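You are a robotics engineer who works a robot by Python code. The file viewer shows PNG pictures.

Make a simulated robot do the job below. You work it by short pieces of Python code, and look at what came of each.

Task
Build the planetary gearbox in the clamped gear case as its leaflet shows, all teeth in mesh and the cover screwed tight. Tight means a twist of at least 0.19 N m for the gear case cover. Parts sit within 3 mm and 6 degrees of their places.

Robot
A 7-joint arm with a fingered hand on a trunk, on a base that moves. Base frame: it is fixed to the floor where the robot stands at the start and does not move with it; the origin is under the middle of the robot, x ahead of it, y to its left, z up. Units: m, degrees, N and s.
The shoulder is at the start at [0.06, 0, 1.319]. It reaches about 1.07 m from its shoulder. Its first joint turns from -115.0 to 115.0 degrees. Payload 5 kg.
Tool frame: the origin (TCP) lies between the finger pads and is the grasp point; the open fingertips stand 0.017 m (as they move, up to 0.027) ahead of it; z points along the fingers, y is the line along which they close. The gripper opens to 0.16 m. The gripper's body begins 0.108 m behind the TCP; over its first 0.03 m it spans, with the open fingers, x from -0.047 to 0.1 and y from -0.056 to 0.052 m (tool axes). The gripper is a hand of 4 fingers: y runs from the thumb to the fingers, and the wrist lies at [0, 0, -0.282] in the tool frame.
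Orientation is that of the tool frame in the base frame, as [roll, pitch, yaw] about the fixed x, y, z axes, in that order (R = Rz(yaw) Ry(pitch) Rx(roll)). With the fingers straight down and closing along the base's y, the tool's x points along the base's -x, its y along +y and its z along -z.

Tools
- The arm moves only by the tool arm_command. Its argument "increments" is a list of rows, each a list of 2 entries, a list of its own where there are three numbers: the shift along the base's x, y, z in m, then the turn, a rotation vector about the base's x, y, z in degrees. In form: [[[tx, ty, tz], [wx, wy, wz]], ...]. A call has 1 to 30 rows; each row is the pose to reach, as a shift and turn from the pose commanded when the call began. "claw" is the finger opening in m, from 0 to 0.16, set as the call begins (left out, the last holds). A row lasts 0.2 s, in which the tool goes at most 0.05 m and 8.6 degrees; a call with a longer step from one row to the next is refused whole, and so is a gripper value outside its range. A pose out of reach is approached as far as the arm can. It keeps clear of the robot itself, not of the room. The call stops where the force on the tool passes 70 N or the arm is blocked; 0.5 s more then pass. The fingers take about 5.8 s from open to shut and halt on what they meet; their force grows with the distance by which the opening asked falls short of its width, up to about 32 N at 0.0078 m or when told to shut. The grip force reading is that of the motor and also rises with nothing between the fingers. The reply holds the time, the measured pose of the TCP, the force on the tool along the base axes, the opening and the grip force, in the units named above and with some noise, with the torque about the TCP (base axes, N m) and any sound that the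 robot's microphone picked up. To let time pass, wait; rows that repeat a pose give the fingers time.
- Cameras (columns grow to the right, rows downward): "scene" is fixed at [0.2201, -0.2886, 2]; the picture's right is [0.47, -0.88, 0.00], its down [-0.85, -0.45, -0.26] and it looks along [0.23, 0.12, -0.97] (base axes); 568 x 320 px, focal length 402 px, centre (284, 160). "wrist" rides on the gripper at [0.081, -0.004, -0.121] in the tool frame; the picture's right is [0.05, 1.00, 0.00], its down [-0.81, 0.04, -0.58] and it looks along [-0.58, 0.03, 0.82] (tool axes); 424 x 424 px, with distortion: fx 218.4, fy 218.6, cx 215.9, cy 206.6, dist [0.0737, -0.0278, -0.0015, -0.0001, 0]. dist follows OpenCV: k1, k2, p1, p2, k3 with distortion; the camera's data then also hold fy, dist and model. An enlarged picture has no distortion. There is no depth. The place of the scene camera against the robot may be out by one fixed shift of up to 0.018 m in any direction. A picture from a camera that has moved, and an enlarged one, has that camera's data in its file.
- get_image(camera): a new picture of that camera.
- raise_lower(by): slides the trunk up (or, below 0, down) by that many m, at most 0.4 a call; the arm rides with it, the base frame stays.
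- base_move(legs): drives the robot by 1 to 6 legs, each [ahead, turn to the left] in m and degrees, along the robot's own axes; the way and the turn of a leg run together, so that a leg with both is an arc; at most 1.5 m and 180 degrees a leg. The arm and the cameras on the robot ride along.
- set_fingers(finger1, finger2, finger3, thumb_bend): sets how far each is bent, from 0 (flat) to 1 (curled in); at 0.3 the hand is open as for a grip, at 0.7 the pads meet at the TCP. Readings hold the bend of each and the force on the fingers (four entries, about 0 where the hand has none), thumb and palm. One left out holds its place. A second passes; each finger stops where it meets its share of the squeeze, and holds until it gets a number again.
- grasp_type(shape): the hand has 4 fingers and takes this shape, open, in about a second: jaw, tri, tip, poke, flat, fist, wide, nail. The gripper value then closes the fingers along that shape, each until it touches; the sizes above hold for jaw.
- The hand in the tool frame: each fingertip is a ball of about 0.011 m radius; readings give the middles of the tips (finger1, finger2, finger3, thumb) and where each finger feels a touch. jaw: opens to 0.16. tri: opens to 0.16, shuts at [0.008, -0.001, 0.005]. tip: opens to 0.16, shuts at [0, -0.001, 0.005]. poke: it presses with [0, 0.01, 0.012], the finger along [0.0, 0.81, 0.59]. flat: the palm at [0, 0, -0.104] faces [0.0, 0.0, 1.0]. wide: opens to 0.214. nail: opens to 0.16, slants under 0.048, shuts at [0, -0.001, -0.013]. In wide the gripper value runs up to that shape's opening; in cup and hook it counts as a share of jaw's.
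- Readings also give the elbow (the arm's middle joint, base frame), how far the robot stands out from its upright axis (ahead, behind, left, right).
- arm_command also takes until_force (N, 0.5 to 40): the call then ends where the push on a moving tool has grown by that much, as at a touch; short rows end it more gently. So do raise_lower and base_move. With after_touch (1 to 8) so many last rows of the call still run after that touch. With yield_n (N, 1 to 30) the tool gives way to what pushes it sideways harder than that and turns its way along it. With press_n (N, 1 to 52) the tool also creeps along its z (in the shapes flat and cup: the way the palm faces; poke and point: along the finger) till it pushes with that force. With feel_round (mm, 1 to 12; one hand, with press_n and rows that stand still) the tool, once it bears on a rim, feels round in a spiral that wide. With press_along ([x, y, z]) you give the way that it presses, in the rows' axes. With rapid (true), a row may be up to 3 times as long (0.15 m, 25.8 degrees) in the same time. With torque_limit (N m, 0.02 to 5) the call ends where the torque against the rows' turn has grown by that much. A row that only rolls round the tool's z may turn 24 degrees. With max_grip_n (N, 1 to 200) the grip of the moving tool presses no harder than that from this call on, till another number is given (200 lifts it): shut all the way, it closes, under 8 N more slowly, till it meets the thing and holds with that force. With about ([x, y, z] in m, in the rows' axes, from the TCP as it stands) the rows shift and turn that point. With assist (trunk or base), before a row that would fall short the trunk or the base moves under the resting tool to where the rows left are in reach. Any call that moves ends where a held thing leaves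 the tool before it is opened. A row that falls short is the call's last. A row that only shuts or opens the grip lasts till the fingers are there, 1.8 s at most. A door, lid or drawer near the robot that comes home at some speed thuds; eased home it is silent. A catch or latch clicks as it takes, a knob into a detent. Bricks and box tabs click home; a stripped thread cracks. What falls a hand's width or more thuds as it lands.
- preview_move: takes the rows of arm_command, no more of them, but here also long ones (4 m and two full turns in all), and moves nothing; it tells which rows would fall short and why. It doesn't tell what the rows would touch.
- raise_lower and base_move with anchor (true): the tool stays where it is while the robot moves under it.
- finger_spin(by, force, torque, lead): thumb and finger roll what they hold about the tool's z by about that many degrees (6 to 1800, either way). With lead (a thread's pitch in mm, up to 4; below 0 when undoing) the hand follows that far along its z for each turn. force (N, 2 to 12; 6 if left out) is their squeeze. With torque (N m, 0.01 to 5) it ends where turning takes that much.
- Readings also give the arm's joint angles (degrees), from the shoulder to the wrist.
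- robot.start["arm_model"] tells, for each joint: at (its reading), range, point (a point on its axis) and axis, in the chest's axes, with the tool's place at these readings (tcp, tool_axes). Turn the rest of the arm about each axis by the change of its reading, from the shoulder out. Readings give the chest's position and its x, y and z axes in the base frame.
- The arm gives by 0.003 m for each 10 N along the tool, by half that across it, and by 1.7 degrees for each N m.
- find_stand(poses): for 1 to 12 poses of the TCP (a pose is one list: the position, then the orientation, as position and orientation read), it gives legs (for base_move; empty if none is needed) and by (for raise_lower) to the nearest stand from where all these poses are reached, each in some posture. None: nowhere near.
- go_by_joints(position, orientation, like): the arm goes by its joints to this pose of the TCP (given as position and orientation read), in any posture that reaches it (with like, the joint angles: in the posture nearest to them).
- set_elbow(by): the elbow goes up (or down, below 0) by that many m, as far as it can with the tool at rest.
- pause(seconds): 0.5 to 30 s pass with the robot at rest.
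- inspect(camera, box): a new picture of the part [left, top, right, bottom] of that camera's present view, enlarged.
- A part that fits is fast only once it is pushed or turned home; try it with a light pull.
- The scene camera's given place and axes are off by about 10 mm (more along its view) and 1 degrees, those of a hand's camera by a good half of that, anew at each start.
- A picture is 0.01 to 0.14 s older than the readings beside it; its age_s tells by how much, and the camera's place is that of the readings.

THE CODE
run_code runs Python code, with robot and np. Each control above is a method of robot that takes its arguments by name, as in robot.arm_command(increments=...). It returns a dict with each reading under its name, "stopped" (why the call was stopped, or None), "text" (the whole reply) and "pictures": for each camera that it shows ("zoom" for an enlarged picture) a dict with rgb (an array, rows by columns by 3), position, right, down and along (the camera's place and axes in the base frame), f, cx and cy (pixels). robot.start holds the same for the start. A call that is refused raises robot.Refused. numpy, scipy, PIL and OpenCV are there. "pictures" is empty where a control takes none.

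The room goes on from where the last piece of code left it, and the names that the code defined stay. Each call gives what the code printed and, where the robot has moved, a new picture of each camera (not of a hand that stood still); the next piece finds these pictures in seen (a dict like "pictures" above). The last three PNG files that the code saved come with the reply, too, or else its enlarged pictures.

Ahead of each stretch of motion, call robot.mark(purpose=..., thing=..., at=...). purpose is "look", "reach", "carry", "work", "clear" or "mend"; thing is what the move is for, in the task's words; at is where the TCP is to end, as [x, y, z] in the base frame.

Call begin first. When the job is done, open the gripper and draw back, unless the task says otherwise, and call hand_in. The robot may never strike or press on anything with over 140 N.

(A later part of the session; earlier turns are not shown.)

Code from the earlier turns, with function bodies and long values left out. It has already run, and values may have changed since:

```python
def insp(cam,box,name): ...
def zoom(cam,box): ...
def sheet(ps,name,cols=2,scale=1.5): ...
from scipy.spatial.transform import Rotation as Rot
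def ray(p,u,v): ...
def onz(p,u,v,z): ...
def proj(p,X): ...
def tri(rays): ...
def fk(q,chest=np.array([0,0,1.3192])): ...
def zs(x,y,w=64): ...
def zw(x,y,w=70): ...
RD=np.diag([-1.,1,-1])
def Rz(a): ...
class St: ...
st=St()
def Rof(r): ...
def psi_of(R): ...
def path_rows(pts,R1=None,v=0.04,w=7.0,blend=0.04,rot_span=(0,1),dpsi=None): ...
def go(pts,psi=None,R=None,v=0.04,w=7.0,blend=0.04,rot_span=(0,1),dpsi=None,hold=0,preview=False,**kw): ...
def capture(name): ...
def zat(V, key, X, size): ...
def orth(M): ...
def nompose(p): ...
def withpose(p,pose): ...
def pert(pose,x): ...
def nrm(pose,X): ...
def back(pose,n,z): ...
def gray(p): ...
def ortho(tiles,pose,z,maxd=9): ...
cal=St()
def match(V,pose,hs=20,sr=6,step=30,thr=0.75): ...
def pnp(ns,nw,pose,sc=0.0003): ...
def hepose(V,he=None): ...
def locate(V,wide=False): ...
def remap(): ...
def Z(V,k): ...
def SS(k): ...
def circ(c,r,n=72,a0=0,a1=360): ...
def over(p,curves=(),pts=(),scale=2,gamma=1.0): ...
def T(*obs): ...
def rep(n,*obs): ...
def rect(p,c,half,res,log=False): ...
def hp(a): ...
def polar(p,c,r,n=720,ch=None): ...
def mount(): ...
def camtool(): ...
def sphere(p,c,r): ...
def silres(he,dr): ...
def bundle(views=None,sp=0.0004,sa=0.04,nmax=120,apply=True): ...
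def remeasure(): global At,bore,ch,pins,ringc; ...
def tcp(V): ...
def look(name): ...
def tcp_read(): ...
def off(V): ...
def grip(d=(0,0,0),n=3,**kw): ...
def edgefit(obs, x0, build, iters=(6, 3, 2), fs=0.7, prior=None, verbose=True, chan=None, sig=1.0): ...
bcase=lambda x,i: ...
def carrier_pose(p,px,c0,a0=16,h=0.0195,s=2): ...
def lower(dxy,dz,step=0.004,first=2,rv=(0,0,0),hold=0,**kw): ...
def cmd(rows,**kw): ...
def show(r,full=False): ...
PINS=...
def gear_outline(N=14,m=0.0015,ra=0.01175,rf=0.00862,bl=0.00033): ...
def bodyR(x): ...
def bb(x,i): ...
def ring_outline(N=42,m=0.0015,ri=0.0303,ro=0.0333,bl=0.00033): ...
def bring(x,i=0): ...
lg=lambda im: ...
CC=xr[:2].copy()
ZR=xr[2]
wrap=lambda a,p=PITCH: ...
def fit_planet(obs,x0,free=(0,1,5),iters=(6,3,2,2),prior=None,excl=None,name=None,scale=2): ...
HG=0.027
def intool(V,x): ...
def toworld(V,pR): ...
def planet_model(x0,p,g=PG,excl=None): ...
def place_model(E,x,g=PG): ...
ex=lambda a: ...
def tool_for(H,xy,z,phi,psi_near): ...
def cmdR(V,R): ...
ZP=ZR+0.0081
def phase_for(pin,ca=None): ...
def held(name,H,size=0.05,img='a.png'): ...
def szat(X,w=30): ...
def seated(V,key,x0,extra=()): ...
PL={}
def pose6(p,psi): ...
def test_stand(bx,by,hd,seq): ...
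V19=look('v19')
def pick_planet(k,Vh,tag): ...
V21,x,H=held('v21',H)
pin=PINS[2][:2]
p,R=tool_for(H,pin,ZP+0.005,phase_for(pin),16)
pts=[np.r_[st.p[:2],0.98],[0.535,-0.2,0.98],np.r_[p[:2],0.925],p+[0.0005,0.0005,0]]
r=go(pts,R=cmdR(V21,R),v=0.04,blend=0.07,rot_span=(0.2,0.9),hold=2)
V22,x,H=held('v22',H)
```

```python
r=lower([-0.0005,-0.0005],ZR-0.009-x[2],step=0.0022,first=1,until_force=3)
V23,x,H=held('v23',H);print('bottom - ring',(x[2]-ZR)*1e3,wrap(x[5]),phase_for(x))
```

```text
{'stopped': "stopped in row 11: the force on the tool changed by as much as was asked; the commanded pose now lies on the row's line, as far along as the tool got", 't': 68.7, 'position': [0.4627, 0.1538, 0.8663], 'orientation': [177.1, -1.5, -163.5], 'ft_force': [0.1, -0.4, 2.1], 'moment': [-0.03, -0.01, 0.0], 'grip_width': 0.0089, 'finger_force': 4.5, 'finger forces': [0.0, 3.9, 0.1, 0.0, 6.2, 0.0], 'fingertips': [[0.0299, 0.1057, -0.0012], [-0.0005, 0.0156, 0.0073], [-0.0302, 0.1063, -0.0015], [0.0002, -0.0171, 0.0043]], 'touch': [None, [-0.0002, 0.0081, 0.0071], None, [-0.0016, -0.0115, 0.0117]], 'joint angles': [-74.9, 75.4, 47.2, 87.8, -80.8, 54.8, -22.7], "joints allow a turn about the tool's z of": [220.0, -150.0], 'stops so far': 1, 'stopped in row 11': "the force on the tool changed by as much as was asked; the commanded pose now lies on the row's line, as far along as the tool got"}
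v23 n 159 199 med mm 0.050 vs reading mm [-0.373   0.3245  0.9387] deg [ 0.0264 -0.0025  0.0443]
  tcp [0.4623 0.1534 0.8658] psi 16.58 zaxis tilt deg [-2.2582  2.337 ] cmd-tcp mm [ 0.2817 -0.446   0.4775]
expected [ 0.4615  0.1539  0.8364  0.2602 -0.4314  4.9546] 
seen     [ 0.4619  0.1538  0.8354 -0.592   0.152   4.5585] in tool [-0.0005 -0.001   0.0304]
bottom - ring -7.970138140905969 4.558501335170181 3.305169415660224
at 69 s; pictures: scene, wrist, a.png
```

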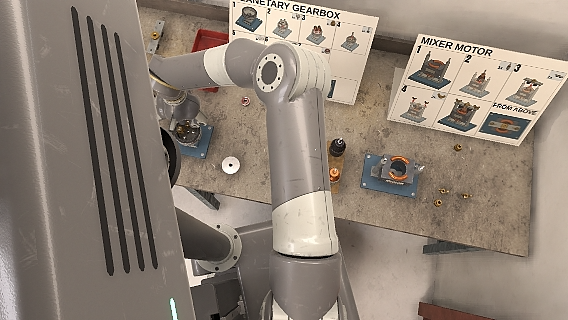

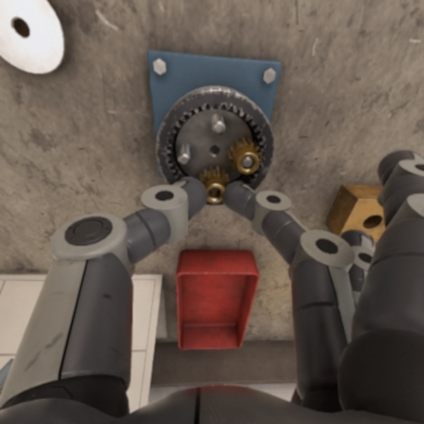

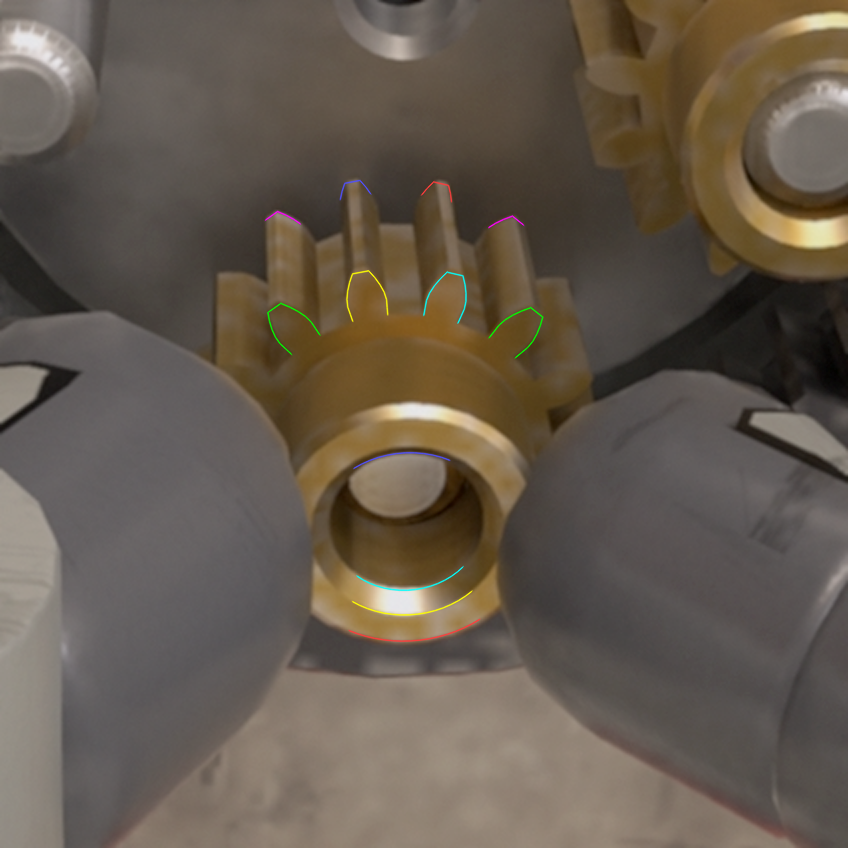

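```python
robot.mark(purpose='clear',thing='planet gear',at=[float(st.p[0]),float(st.p[1]),float(st.p[2]+0.025)])
r=cmd([[[0,0,z],[0,0,0]] for z in (0.0005,0.001,0.003,0.009,0.019,0.025)],claw=0.026);show(r)
V24=look('v24');zat(V24,'case',np.r_[CC,ZR+0.003],0.085);zat(V24,'P',np.r_[x[:2],ZR],0.045)
xB,im=seated(V24,'P',np.r_[x[:2],ZR-0.012,0,0,x[5]])
sheet([im,over(Z(V24,'case'),[circ(q,0.0023) for q in PINS],gamma=.7)],'a.png',scale=1)
```

```text
{'stopped': None, 't': 71.2, 'position': [0.4631, 0.1541, 0.8912], 'orientation': [177.1, -1.5, -163.4], 'ft_force': [-0.7, 0.4, -0.6], 'moment': [0.03, 0.03, -0.02], 'grip_width': 0.0276, 'finger_force': 0.1, 'finger forces': [0.0, 0.0, 0.0, 0.1, 0.0, 0.0], 'fingertips': [[0.0296, 0.1242, -0.0147], [-0.0005, 0.0225, 0.0059], [-0.0301, 0.1239, -0.0141], [-0.0006, -0.0257, 0.004]], 'joint angles': [-74.2, 72.8, 48.3, 89.4, -79.5, 56.1, -23.4], "joints allow a turn about the tool's z of": [220.0, -140.0], 'stops so far': 1}
v24 n 227 299 med mm 0.055 vs reading mm [-0.9413 -0.0493  1.0386] deg [ 0.0834 -0.0426  0.0369]
  tcp [0.4619 0.1539 0.8907] psi 16.60 zaxis tilt deg [-2.2743  2.426 ] cmd-tcp mm [ 0.6972 -0.992   0.6463]
P [0.4615 0.1532 0.8315 0.     0.     6.3223] bottom-ring mm -11.88 phase 6.32 wanted 5.80 r 20.75
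at 71 s; pictures: scene, wrist, a.png
```

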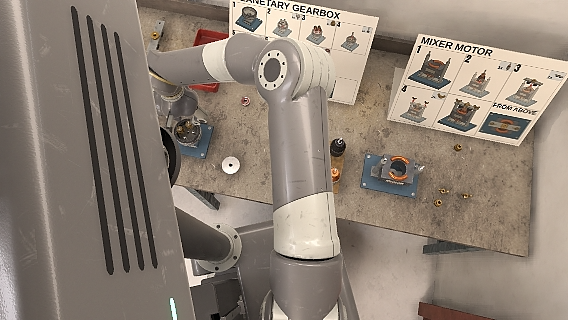

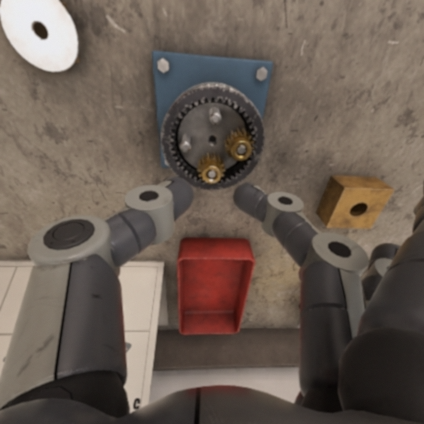

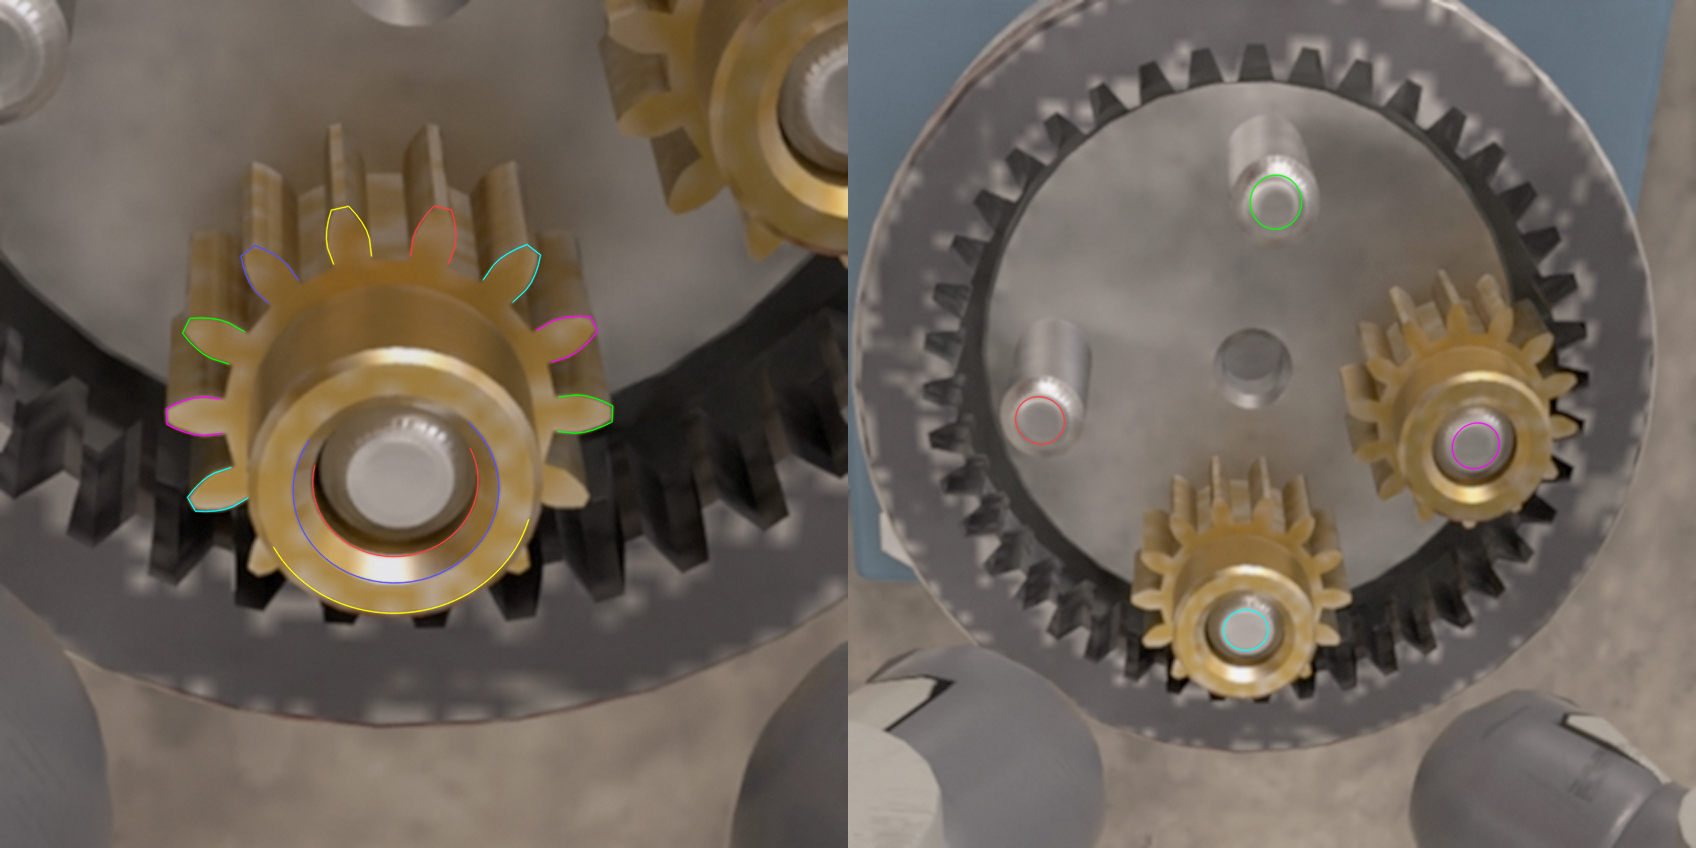

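```python
def Rtool(psi,tilt=0): return Rz(psi)@RD@Rot.from_euler('x',-tilt,degrees=True).as_matrix()
HG=0.0268
def pick_target(k,R): 
    q=R@np.array([0,-0.0002,0.006]);return np.r_[PL[k][:2]-q[:2],cal.z+HG]
R=Rtool(50,2.7);tgt=pick_target('C',R)
robot.mark(purpose='reach',thing='planet gear',at=[float(a) for a in tgt])
pts=[[0.50,-0.03,0.965],[0.54,-0.45,0.965],np.r_[tgt[:2],0.965],tgt+[0.0008,-0.0005,0.016]]
go(pts,R=R,v=0.045,blend=0.07,rot_span=(0.1,0.75),hold=2,preview=True)
r=go(pts,R=R,v=0.045,blend=0.07,rot_span=(0.1,0.75),hold=2)
V25=look('v25')
zat(V25,'C',PL['C'][:3]+[0,0,0.012],0.05)
PL['C']=fit_planet([Z(V25,'C')],PL['C'],name='a.png');print(PL['C'],(pick_target('C',V25['R'])-V25['tcp'])*1e3)
```

```text
25 every row is in reach
fingertips at the last pose, as now bent (base frame): [[0.501, -0.561, 0.82], [0.596, -0.602, 0.795], [0.539, -0.515, 0.818], [0.634, -0.634, 0.795]]
{'stopped': None, 't': 76.3, 'position': [0.6163, -0.617, 0.7999], 'orientation': [177.8, -0.3, -130.1], 'ft_force': [0.5, -0.6, 0.4], 'mean force': [-0.13, -0.15, -0.26], 'moment': [-0.04, -0.01, 0.01], 'grip_width': 0.0276, 'finger_force': 0.0, 'finger forces': [0.0, 0.1, 0.0, 0.1, 0.0, 0.0], 'fingertips': [[0.0296, 0.1242, -0.0147], [-0.0005, 0.0225, 0.0059], [-0.0301, 0.1239, -0.0141], [-0.0006, -0.0257, 0.004]], 'joint angles': [8.4, 74.4, 34.8, 95.7, -79.2, 42.9, -133.0], "joints allow a turn about the tool's z of": [360.0, -40.0], 'stops so far': 1}
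v25 n 142 146 med mm 0.040 vs reading mm [-1.7506 -0.0563  0.5674] deg [0.0437 0.1043 0.0328]
  tcp [ 0.6144 -0.6173  0.7982] psi 49.78 zaxis tilt deg [-1.8504  1.1989] cmd-tcp mm [ 0.226  -0.556   2.3799]
[  0.6137  -0.6173   0.7578   0.       0.     -13.3298] [ -0.5804  -0.0285 -13.6201]
at 76 s; pictures: scene, wrist, a.png
```

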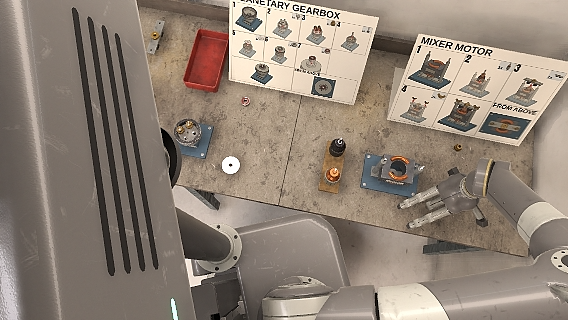

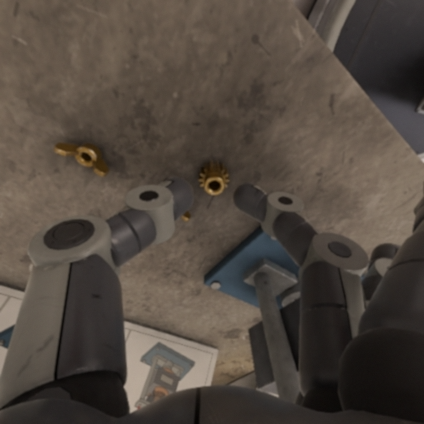

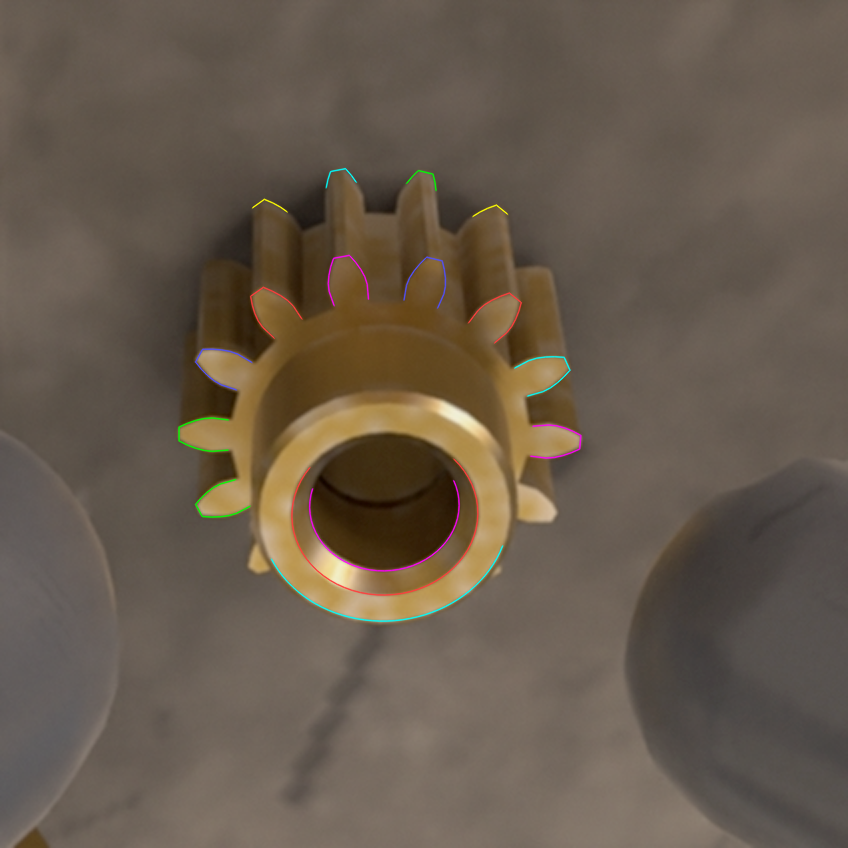

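```python
def pick_planet(k,Vh,tag,nom=np.array([0.0007,-0.0006,0.0003]),F=7):
    tgt=pick_target(k,Vh['R']);d=tgt+0.7*nom+0.3*(st.p-Vh['tcp'])-st.p
    r=lower(d[:2],d[2],step=0.006,first=1,hold=1)
    V=look(tag+'a');d=tgt-V['tcp'];print('error mm',d*1e3)
    if np.abs(d).max()>0.002: return None
    r=grip(0.8*d if np.abs(d).max()>0.0004 else (0,0,0),n=4,claw=0.0,max_grip_n=F)
    V=look(tag+'b');zat(V,'P',PL[k][:3]+[0,0,0.014],0.05)
    x=fit_planet([Z(V,'P')],PL[k],free=range(6),iters=(10,8,5,3,2,2),excl=ex,name='b.png');print(x,PL[k]);H=intool(V,x);print(H[0])
    return V,x,H
V26,x,H=pick_planet('C',V25,'v26')
if abs(H[0][0])<0.0015 and H[0][2]<0.0285 and st.last['finger_force']>5:
    robot.mark(purpose='carry',thing='planet gear',at=[float(PINS[0][0]),float(PINS[0][1]),float(ZR+0.02)])
    r=cmd([[[0,0,z],[0,0,0]] for z in (0.002,0.005,0.009,0.010)]);show(r)
    V27,x,H=held('v27',H)
```

```text
{'stopped': None, 't': 77.3, 'position': [0.6155, -0.6165, 0.784], 'orientation': [177.8, -0.3, -130.2], 'ft_force': [0.2, -1.5, -0.6], 'moment': [-0.01, -0.02, 0.01], 'grip_width': 0.0276, 'finger_force': 0.1, 'finger forces': [0.1, 0.1, 0.0, 0.0, 0.0, 0.0], 'fingertips': [[0.0296, 0.1242, -0.0147], [-0.0005, 0.0225, 0.0059], [-0.0301, 0.1239, -0.0141], [-0.0006, -0.0257, 0.004]], 'joint angles': [7.8, 76.0, 34.0, 94.4, -79.6, 42.1, -132.5], "joints allow a turn about the tool's z of": [360.0, -40.0], 'stops so far': 1}
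v26a n 133 138 med mm 0.040 vs reading mm [0.0251 0.1955 0.0742] deg [0.0078 0.0308 0.1013]
  tcp [ 0.6143 -0.617   0.7841] psi 49.76 zaxis tilt deg [-1.8731  1.2329] cmd-tcp mm [ 0.0288 -0.9234  1.4755]
error mm [-0.5289 -0.3366  0.5515]
{'stopped': None, 't': 78.8, 'position': [0.6142, -0.6175, 0.786], 'orientation': [177.8, -0.3, -130.1], 'ft_force': [-0.1, 1.3, 3.4], 'mean force': [-0.33, 0.53, 3.23], 'moment': [0.02, -0.01, 0.01], 'grip_width': 0.0137, 'finger_force': 4.6, 'finger forces': [0.0, 5.5, 0.0, 0.1, 4.3, 0.1], 'fingertips': [[0.0305, 0.1107, -0.0029], [-0.0002, 0.0146, 0.0048], [-0.03, 0.1106, -0.0028], [-0.0001, -0.0196, 0.003]], 'touch': [None, [0.0018, 0.0094, 0.0109], None, [-0.0001, -0.0114, 0.0094]], 'joint angles': [7.9, 75.8, 34.1, 94.6, -79.6, 42.1, -132.5], "joints allow a turn about the tool's z of": [360.0, -40.0], 'stops so far': 1}
v26b n 121 128 med mm 0.042 vs reading mm [ 0.5962 -1.2994  0.956 ] deg [ 0.1237 -0.0139  0.0146]
  tcp [ 0.6134 -0.6171  0.7851] psi 49.78 zaxis tilt deg [-1.8346  1.2168] cmd-tcp mm [ 0.4783 -1.076   0.823 ]
[  0.6144  -0.6178   0.7579   0.2242  -0.2291 -12.8173] [  0.6137  -0.6173   0.7578   0.       0.     -13.3298]
[-0.0002 -0.0023  0.0272]
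at 79 s; pictures: scene, wrist, b.png
```

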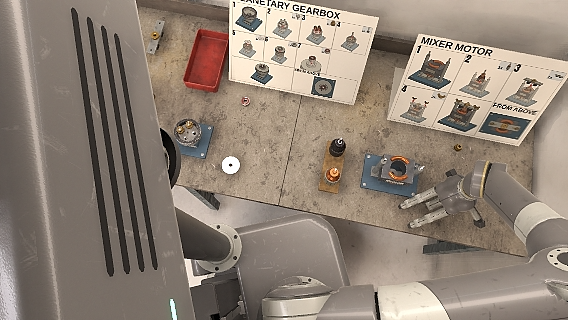

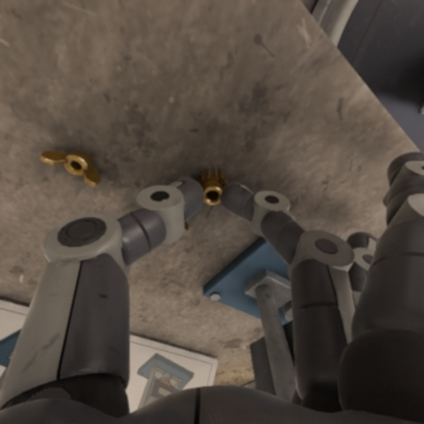

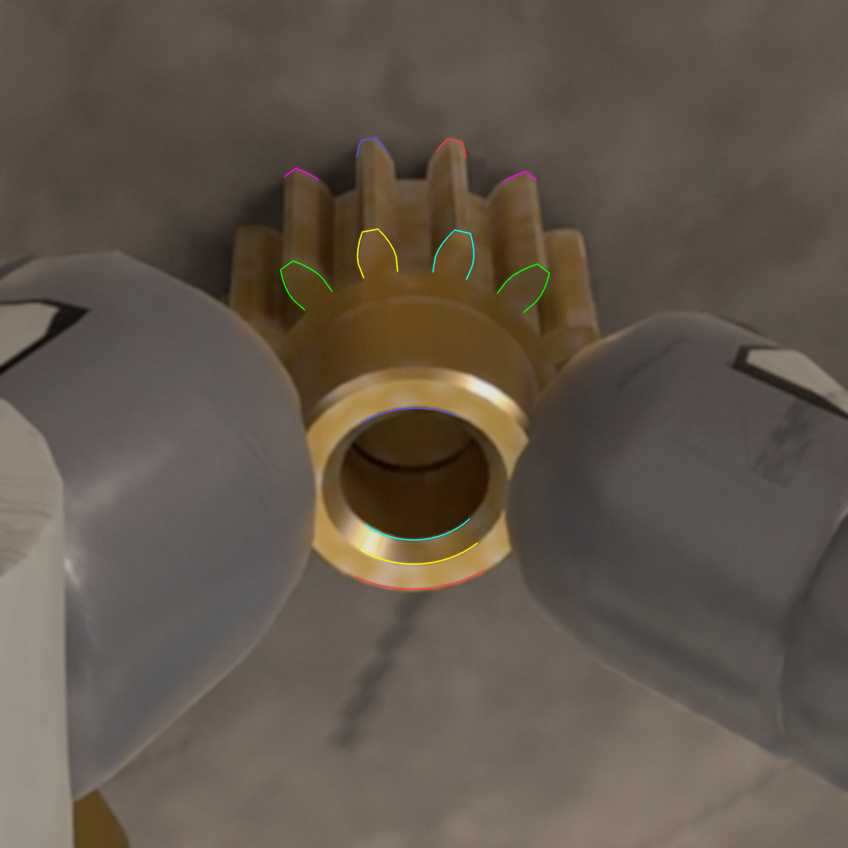

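```python
robot.mark(purpose='carry',thing='planet gear',at=[float(PINS[0][0]),float(PINS[0][1]),float(ZR+0.02)])
r=cmd([[[0,0,z],[0,0,0]] for z in (0.001,0.003,0.006,0.009,0.010)]);show(r)
V27,x,H=held('v27',H)
```

```text
{'stopped': None, 't': 80.0, 'position': [0.6141, -0.6189, 0.7948], 'orientation': [178.0, -0.3, -130.2], 'ft_force': [0.1, -0.1, -0.3], 'moment': [0.01, -0.01, -0.02], 'grip_width': 0.0117, 'finger_force': 6.5, 'finger forces': [0.0, 5.5, 0.1, 0.0, 5.2, 0.0], 'fingertips': [[0.0301, 0.0968, 0.0033], [-0.0003, 0.014, 0.0059], [-0.0299, 0.0956, 0.0044], [-0.0005, -0.0189, 0.0035]], 'touch': [None, [0.0003, 0.0063, 0.007], None, [0.0, -0.0086, 0.0067]], 'joint angles': [8.2, 74.7, 34.4, 95.4, -79.1, 42.4, -132.9], "joints allow a turn about the tool's z of": [360.0, -40.0], 'stops so far': 1}
v27 n 128 133 med mm 0.043 vs reading mm [-0.7903 -0.2713  0.8308] deg [-0.0019 -0.0679 -0.0387]
  tcp [ 0.6135 -0.6182  0.7942] psi 49.79 zaxis tilt deg [-1.8125  1.1689] cmd-tcp mm [0.4309 0.085  1.7852]
expected [  0.6144  -0.619    0.7669   0.1766  -0.2513 -12.8078] 
seen     [  0.6149  -0.6187   0.7654   0.6488  -0.4188 -12.7925] in tool [-0.0007 -0.0025  0.0287]
at 80 s; pictures: scene, wrist, a.png
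```

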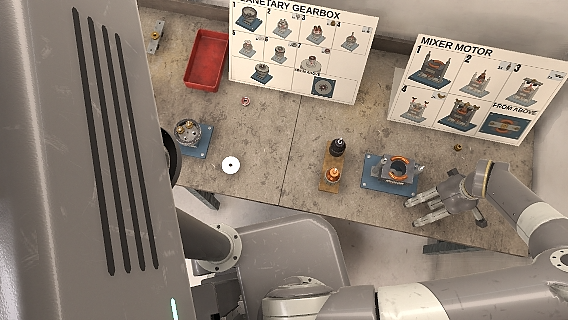

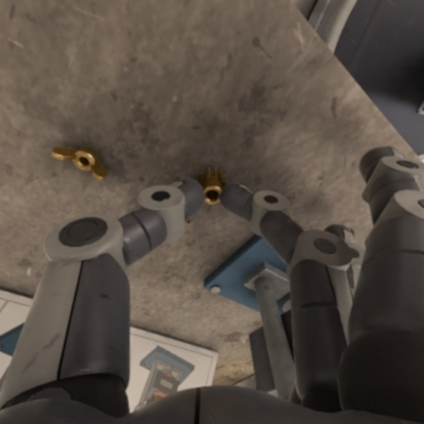

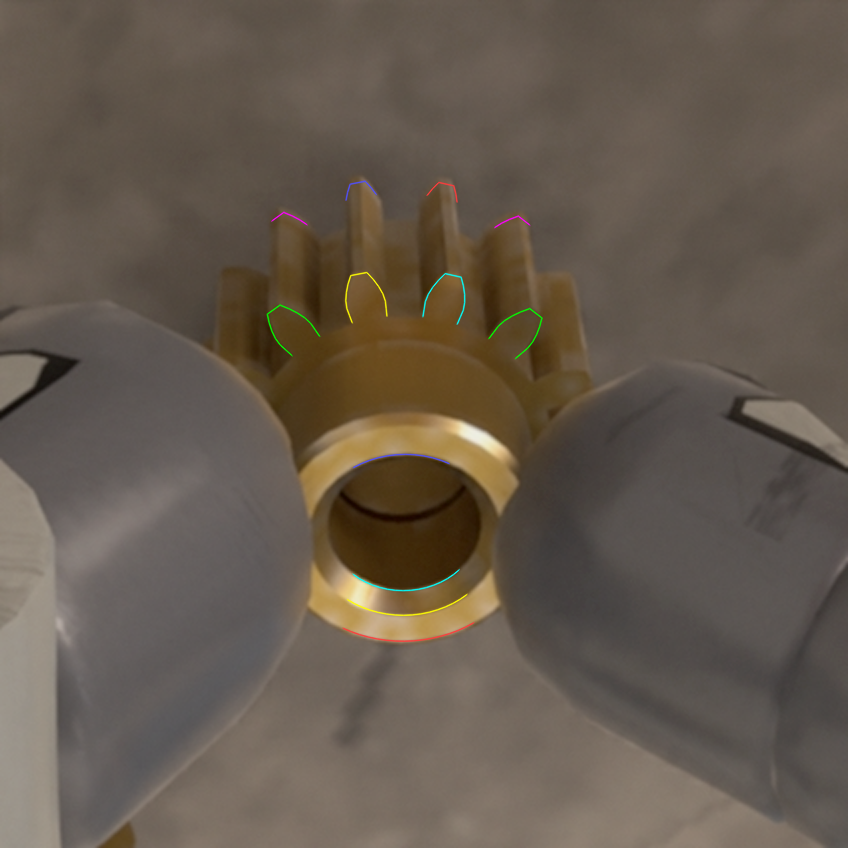

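```python
pin=PINS[0][:2]
p,R=tool_for(H,pin,ZP+0.005,phase_for(pin),16);print(p,psi_of(R),np.degrees(R[:2,2]))
pts=[np.r_[st.p[:2],0.98],[0.535,-0.2,0.975],np.r_[p[:2],0.925],p+[0.0002,-0.0003,0]]
r=go(pts,R=cmdR(V27,R),v=0.042,blend=0.07,rot_span=(0.2,0.9),hold=2)
V28,x,H=held('v28',H)
sheet([over(withpose(zat(V28,'case',np.r_[CC,ZR+0.005],0.09),V28['pose']),[circ(q,0.0023) for q in PINS],gamma=.7,scale=2.5)],'b.png',cols=1,scale=1)
print('to pin mm',(pin-x[:2])*1e3,'phase',wrap(x[5]),phase_for(pin))
sz=szat(x[:3],30);sheet([over(sz,[c for c,_ in place_model(planet_model(x,sz),x)],gamma=.7,scale=2.5)],'c.png',cols=1,scale=1)
```

```text
[0.4203 0.1431 0.8852] 13.016062396679333 [-1.4756  1.7525]
{'stopped': None, 't': 85.9, 'position': [0.4202, 0.143, 0.8832], 'orientation': [177.8, -0.9, -166.6], 'ft_force': [-0.5, -1.4, -0.1], 'mean force': [-0.16, 0.25, -0.71], 'moment': [-0.01, 0.0, -0.05], 'grip_width': 0.0121, 'finger_force': 7.2, 'finger forces': [0.0, 6.3, 0.1, 0.1, 6.1, 0.0], 'fingertips': [[0.0305, 0.0948, 0.0061], [-0.0003, 0.014, 0.0059], [-0.0301, 0.095, 0.0052], [-0.0001, -0.0183, 0.0031]], 'touch': [None, [-0.0001, 0.0068, 0.0068], None, [0.0001, -0.0087, 0.0064]], 'joint angles': [-77.3, 70.0, 45.3, 95.8, -80.0, 51.2, -10.8], "joints allow a turn about the tool's z of": [210.0, -160.0], 'stops so far': 1}
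v28 n 209 251 med mm 0.049 vs reading mm [-0.5773 -0.0656  0.3049] deg [-0.0708 -0.0321 -0.0163]
  tcp [0.42   0.1423 0.8836] psi 13.22 zaxis tilt deg [-1.416   1.9786] cmd-tcp mm [0.481  0.5313 1.6804]
expected [  0.4205   0.1411   0.8548   0.2316  -0.0659 -49.3589] 
seen     [  0.4197   0.1407   0.8559  -1.7006   0.1841 -49.8735] in tool [ 0.0002 -0.0026  0.0276]
to pin mm [1.022  1.1049] phase 1.555115860713034 1.866241980181723
at 86 s; pictures: scene, wrist, a.png, b.png, c.png
```

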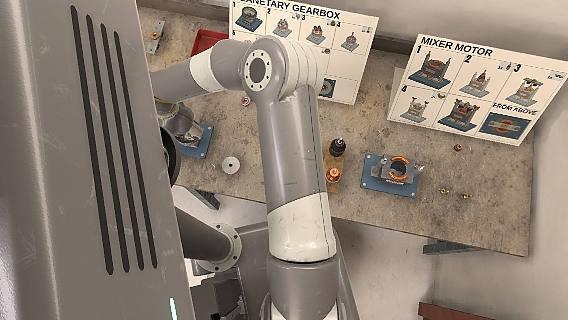

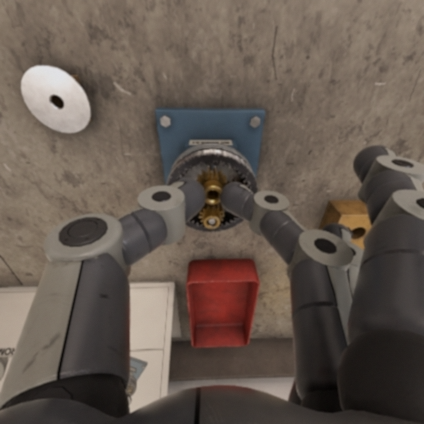

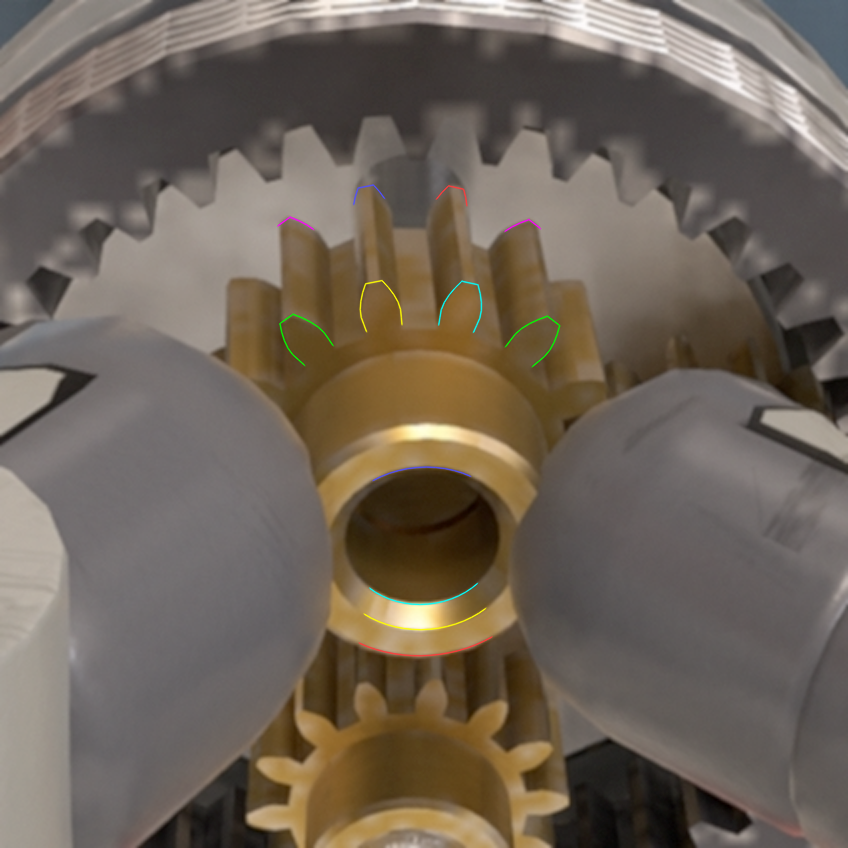

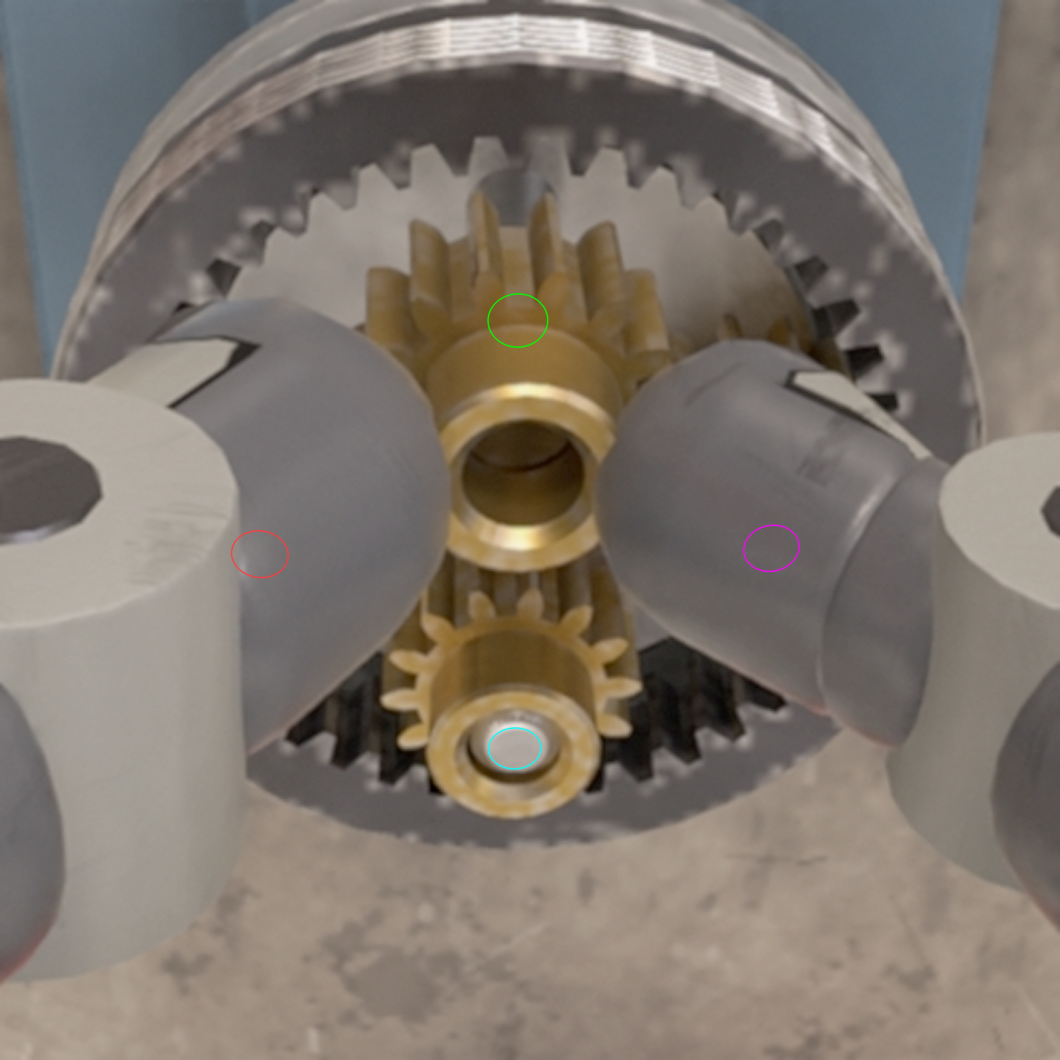

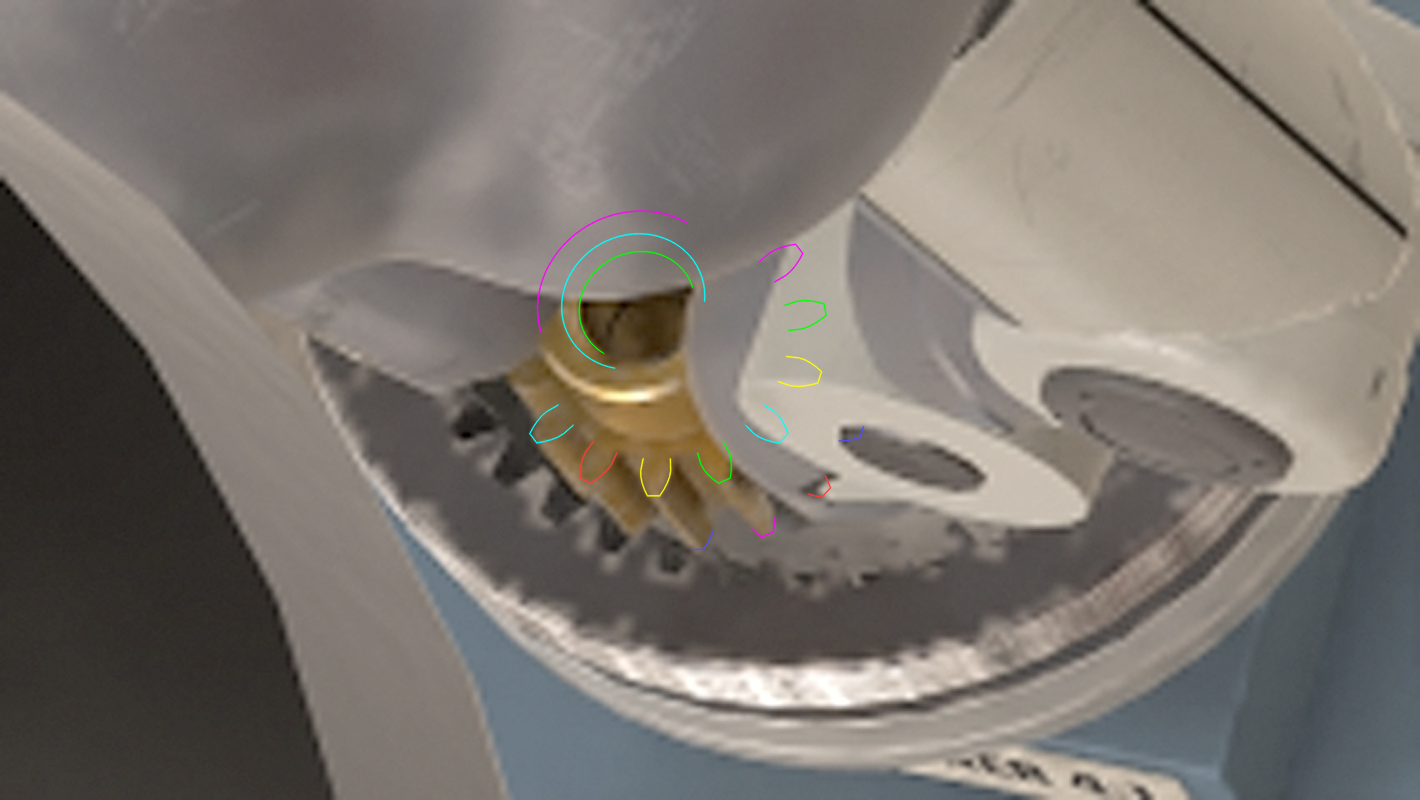

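```python
r=lower([0.0006,0.0001],ZR-0.0065-x[2],step=0.0022,first=1,rv=(1.2,0,0.3),until_force=3)
V29,x,H=held('v29',H);print('bottom - ring',(x[2]-ZR)*1e3,wrap(x[5]),phase_for(x))
```

```text
{'stopped': None, 't': 88.2, 'position': [0.421, 0.1446, 0.8654], 'orientation': [176.6, -0.9, -166.3], 'ft_force': [0.7, 0.4, -1.1], 'moment': [-0.02, 0.0, 0.02], 'grip_width': 0.0121, 'finger_force': 7.4, 'finger forces': [0.0, 6.2, 0.0, 0.0, 6.4, 0.1], 'fingertips': [[0.0305, 0.0948, 0.0061], [-0.0003, 0.014, 0.0059], [-0.0301, 0.095, 0.0052], [-0.0001, -0.0183, 0.0031]], 'touch': [None, [-0.0001, 0.0071, 0.007], None, [-0.0007, -0.009, 0.0061]], 'joint angles': [-77.3, 71.8, 44.3, 95.3, -81.1, 48.5, -9.8], "joints allow a turn about the tool's z of": [210.0, -160.0], 'stops so far': 1}
v29 n 185 219 med mm 0.045 vs reading mm [-0.2848 -0.6338 -1.0893] deg [ 0.0252 -0.0198  0.1031]
  tcp [0.4207 0.1431 0.8654] psi 13.67 zaxis tilt deg [-1.6949  3.092 ] cmd-tcp mm [ 0.3548 -0.159   0.8344]
expected [  0.4203   0.142    0.8377  -0.5764   0.4358 -49.4397] 
seen     [  0.4208   0.1422   0.8366  -0.8902   1.4117 -49.27  ] in tool [-0.0004 -0.0027  0.0287]
bottom - ring -6.757538228566395 2.1585434321145875 3.687045585344844
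at 88 s; pictures: scene, wrist, a.png
```

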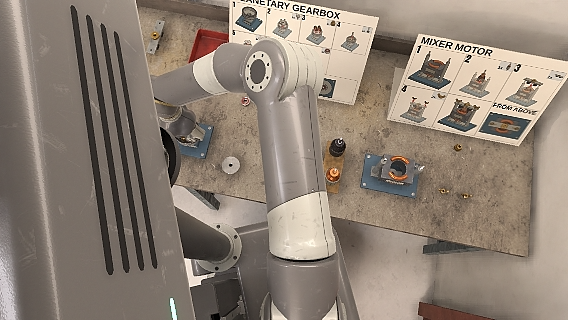

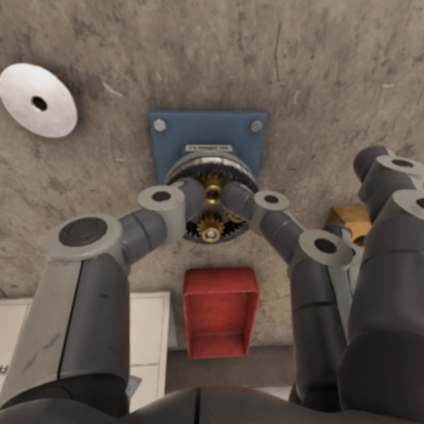

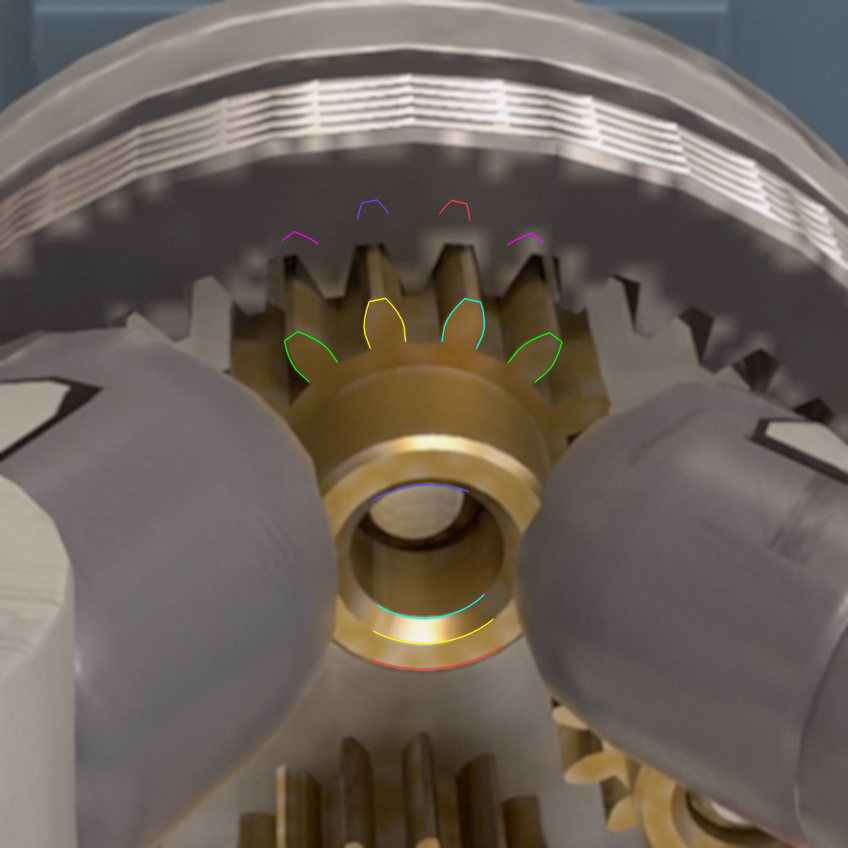

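```python
robot.mark(purpose='clear',thing='planet gear',at=[float(st.p[0]+0.02),float(st.p[1]-0.012),float(st.p[2]+0.045)])
r=cmd([[list(map(float,d)),[0,0,0]] for d in ([0,0,0.0],[0,0,0.0005],[0,0,0.003],[0,0,0.010],[0.002,-0.001,0.022],[0.010,-0.006,0.036],[0.02,-0.012,0.045])],claw=0.026);show(r)
V30=look('v30');zat(V30,'case',np.r_[CC,ZR+0.003],0.085);zat(V30,'P',np.r_[x[:2],ZR],0.045)
xC,im=seated(V30,'P',np.r_[x[:2],ZR-0.012,0,0,x[5]])
sheet([im,over(Z(V30,'case'),[circ(q,0.0023) for q in PINS],gamma=.7)],'a.png',scale=1)
```

```text
{'stopped': None, 't': 90.9, 'position': [0.4419, 0.1325, 0.9104], 'orientation': [176.6, -0.9, -166.2], 'ft_force': [0.8, -0.8, -0.2], 'moment': [0.01, -0.01, 0.02], 'grip_width': 0.0251, 'finger_force': 0.0, 'finger forces': [0.0, 0.0, 0.1, 0.0, 0.1, 0.0], 'fingertips': [[0.0296, 0.1241, -0.0154], [0.0, 0.0228, 0.0056], [-0.0299, 0.1239, -0.0142], [-0.0005, -0.0257, 0.003]], 'joint angles': [-72.9, 67.4, 47.4, 97.8, -78.7, 51.7, -14.6], "joints allow a turn about the tool's z of": [220.0, -150.0], 'stops so far': 1}
v30 n 269 343 med mm 0.052 vs reading mm [-1.2835 -0.5146  0.429 ] deg [ 0.1216 -0.1206  0.1104]
  tcp [0.4413 0.1316 0.9105] psi 13.68 zaxis tilt deg [-1.7196  3.1855] cmd-tcp mm [-0.2857 -0.6889  0.699 ]
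P [  0.4214   0.1419   0.8311   0.       0.     -50.1889] bottom-ring mm -12.31 phase 1.24 wanted 1.36 r 20.90
at 91 s; pictures: scene, wrist, a.png
```

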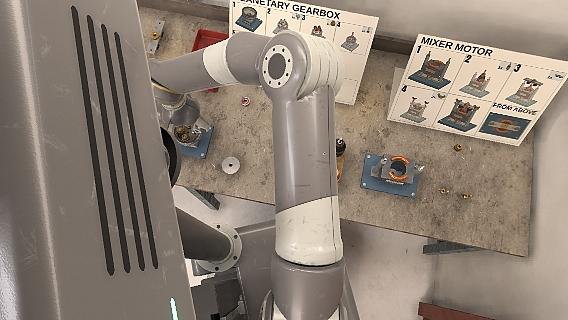

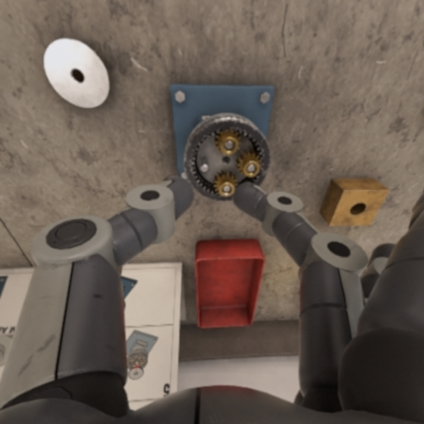

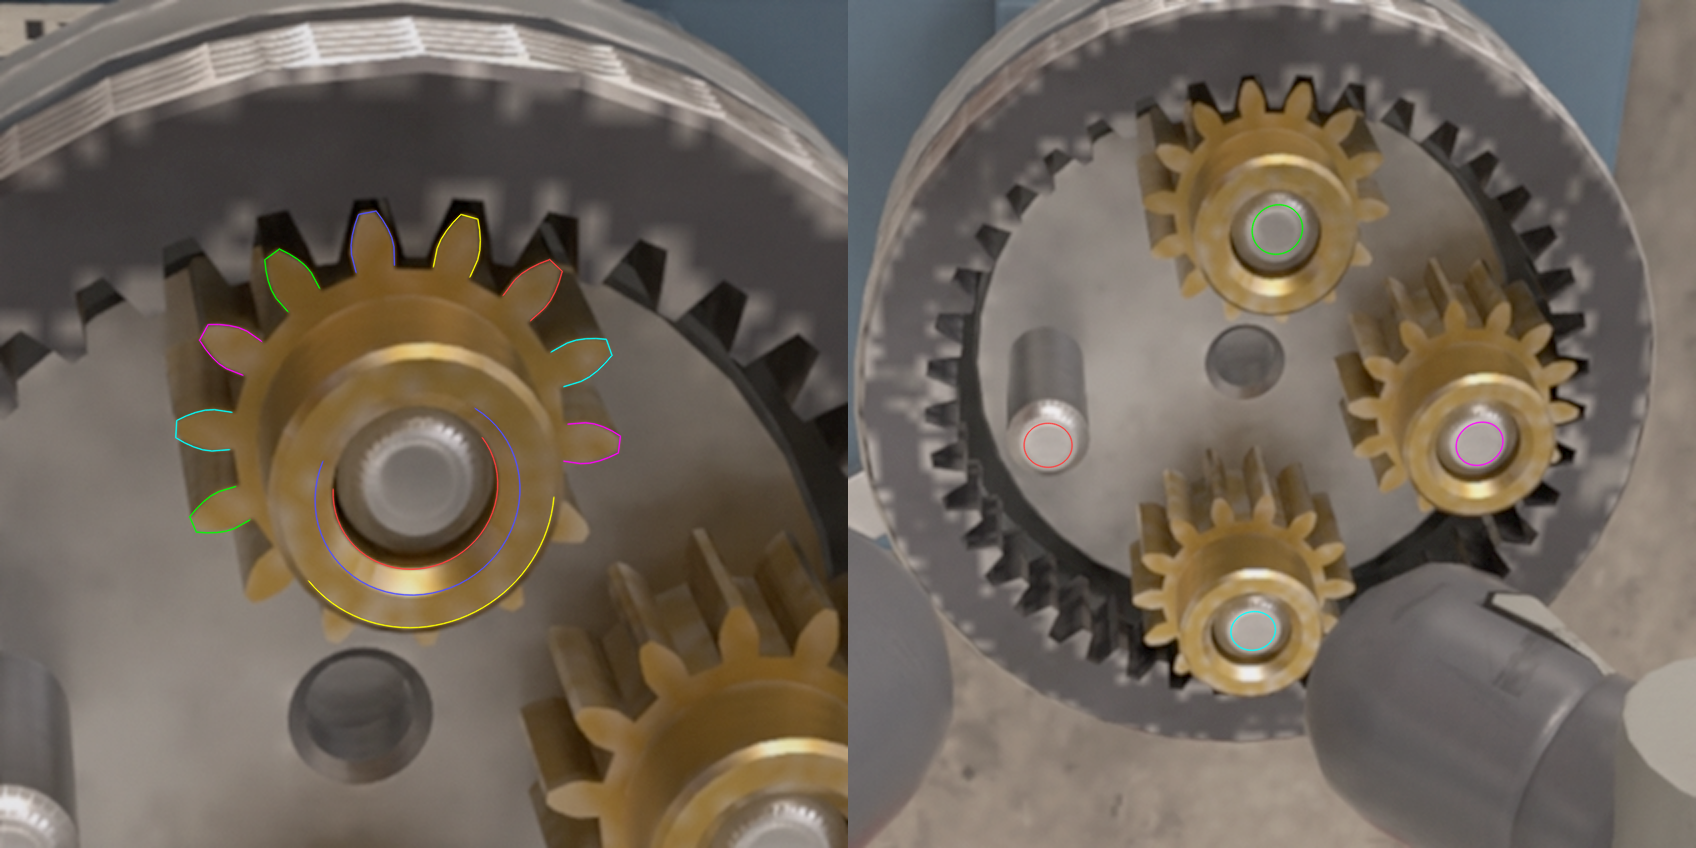

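```python
R=Rtool(20,2.7);tgt=pick_target('D',R)
robot.mark(purpose='reach',thing='planet gear',at=[float(a) for a in tgt])
pts=[[0.52,-0.02,0.965],np.r_[tgt[:2],0.965],tgt+[0.0003,-0.0008,0.018]]
go(pts,R=R,v=0.04,blend=0.07,rot_span=(0.1,0.75),hold=2,preview=True)
r=go(pts,R=R,v=0.04,blend=0.07,rot_span=(0.1,0.75),hold=2)
V31=look('v31')
zat(V31,'D',PL['D'][:3]+[0,0,0.012],0.05)
PL['D']=fit_planet([Z(V31,'D')],PL['D'],name='a.png');print(PL['D'],(pick_target('D',V31['R'])-V31['tcp'])*1e3)
```

```text
29 every row is in reach
fingertips at the last pose, as now bent (base frame): [[0.736, -0.501, 0.822], [0.799, -0.586, 0.797], [0.793, -0.481, 0.82], [0.816, -0.632, 0.797]]
{'stopped': None, 't': 96.8, 'position': [0.8073, -0.6065, 0.8016], 'orientation': [177.7, -0.6, -159.9], 'ft_force': [-0.3, -0.1, -0.7], 'mean force': [0.07, -0.4, 0.25], 'moment': [-0.01, -0.04, 0.0], 'grip_width': 0.0251, 'finger_force': 0.1, 'finger forces': [0.0, 0.1, 0.1, 0.1, 0.0, 0.0], 'fingertips': [[0.0296, 0.1241, -0.0154], [0.0, 0.0228, 0.0056], [-0.0299, 0.1239, -0.0142], [-0.0005, -0.0257, 0.003]], 'joint angles': [-10.4, 89.5, 40.2, 50.6, -68.0, 65.2, -129.9], "joints allow a turn about the tool's z of": [350.0, -40.0], 'stops so far': 1}
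v31 n 85 85 med mm 0.026 vs reading mm [-1.2548 -0.308   0.4599] deg [0.1287 0.0289 0.0857]
  tcp [ 0.8055 -0.6078  0.8012] psi 20.10 zaxis tilt deg [-1.339  2.14 ] cmd-tcp mm [ 1.7808 -0.2017  1.3833]
[ 0.807  -0.6071  0.7578  0.      0.      7.8872] [  1.6281   0.7062 -16.6167]
at 97 s; pictures: scene, wrist, a.png
```

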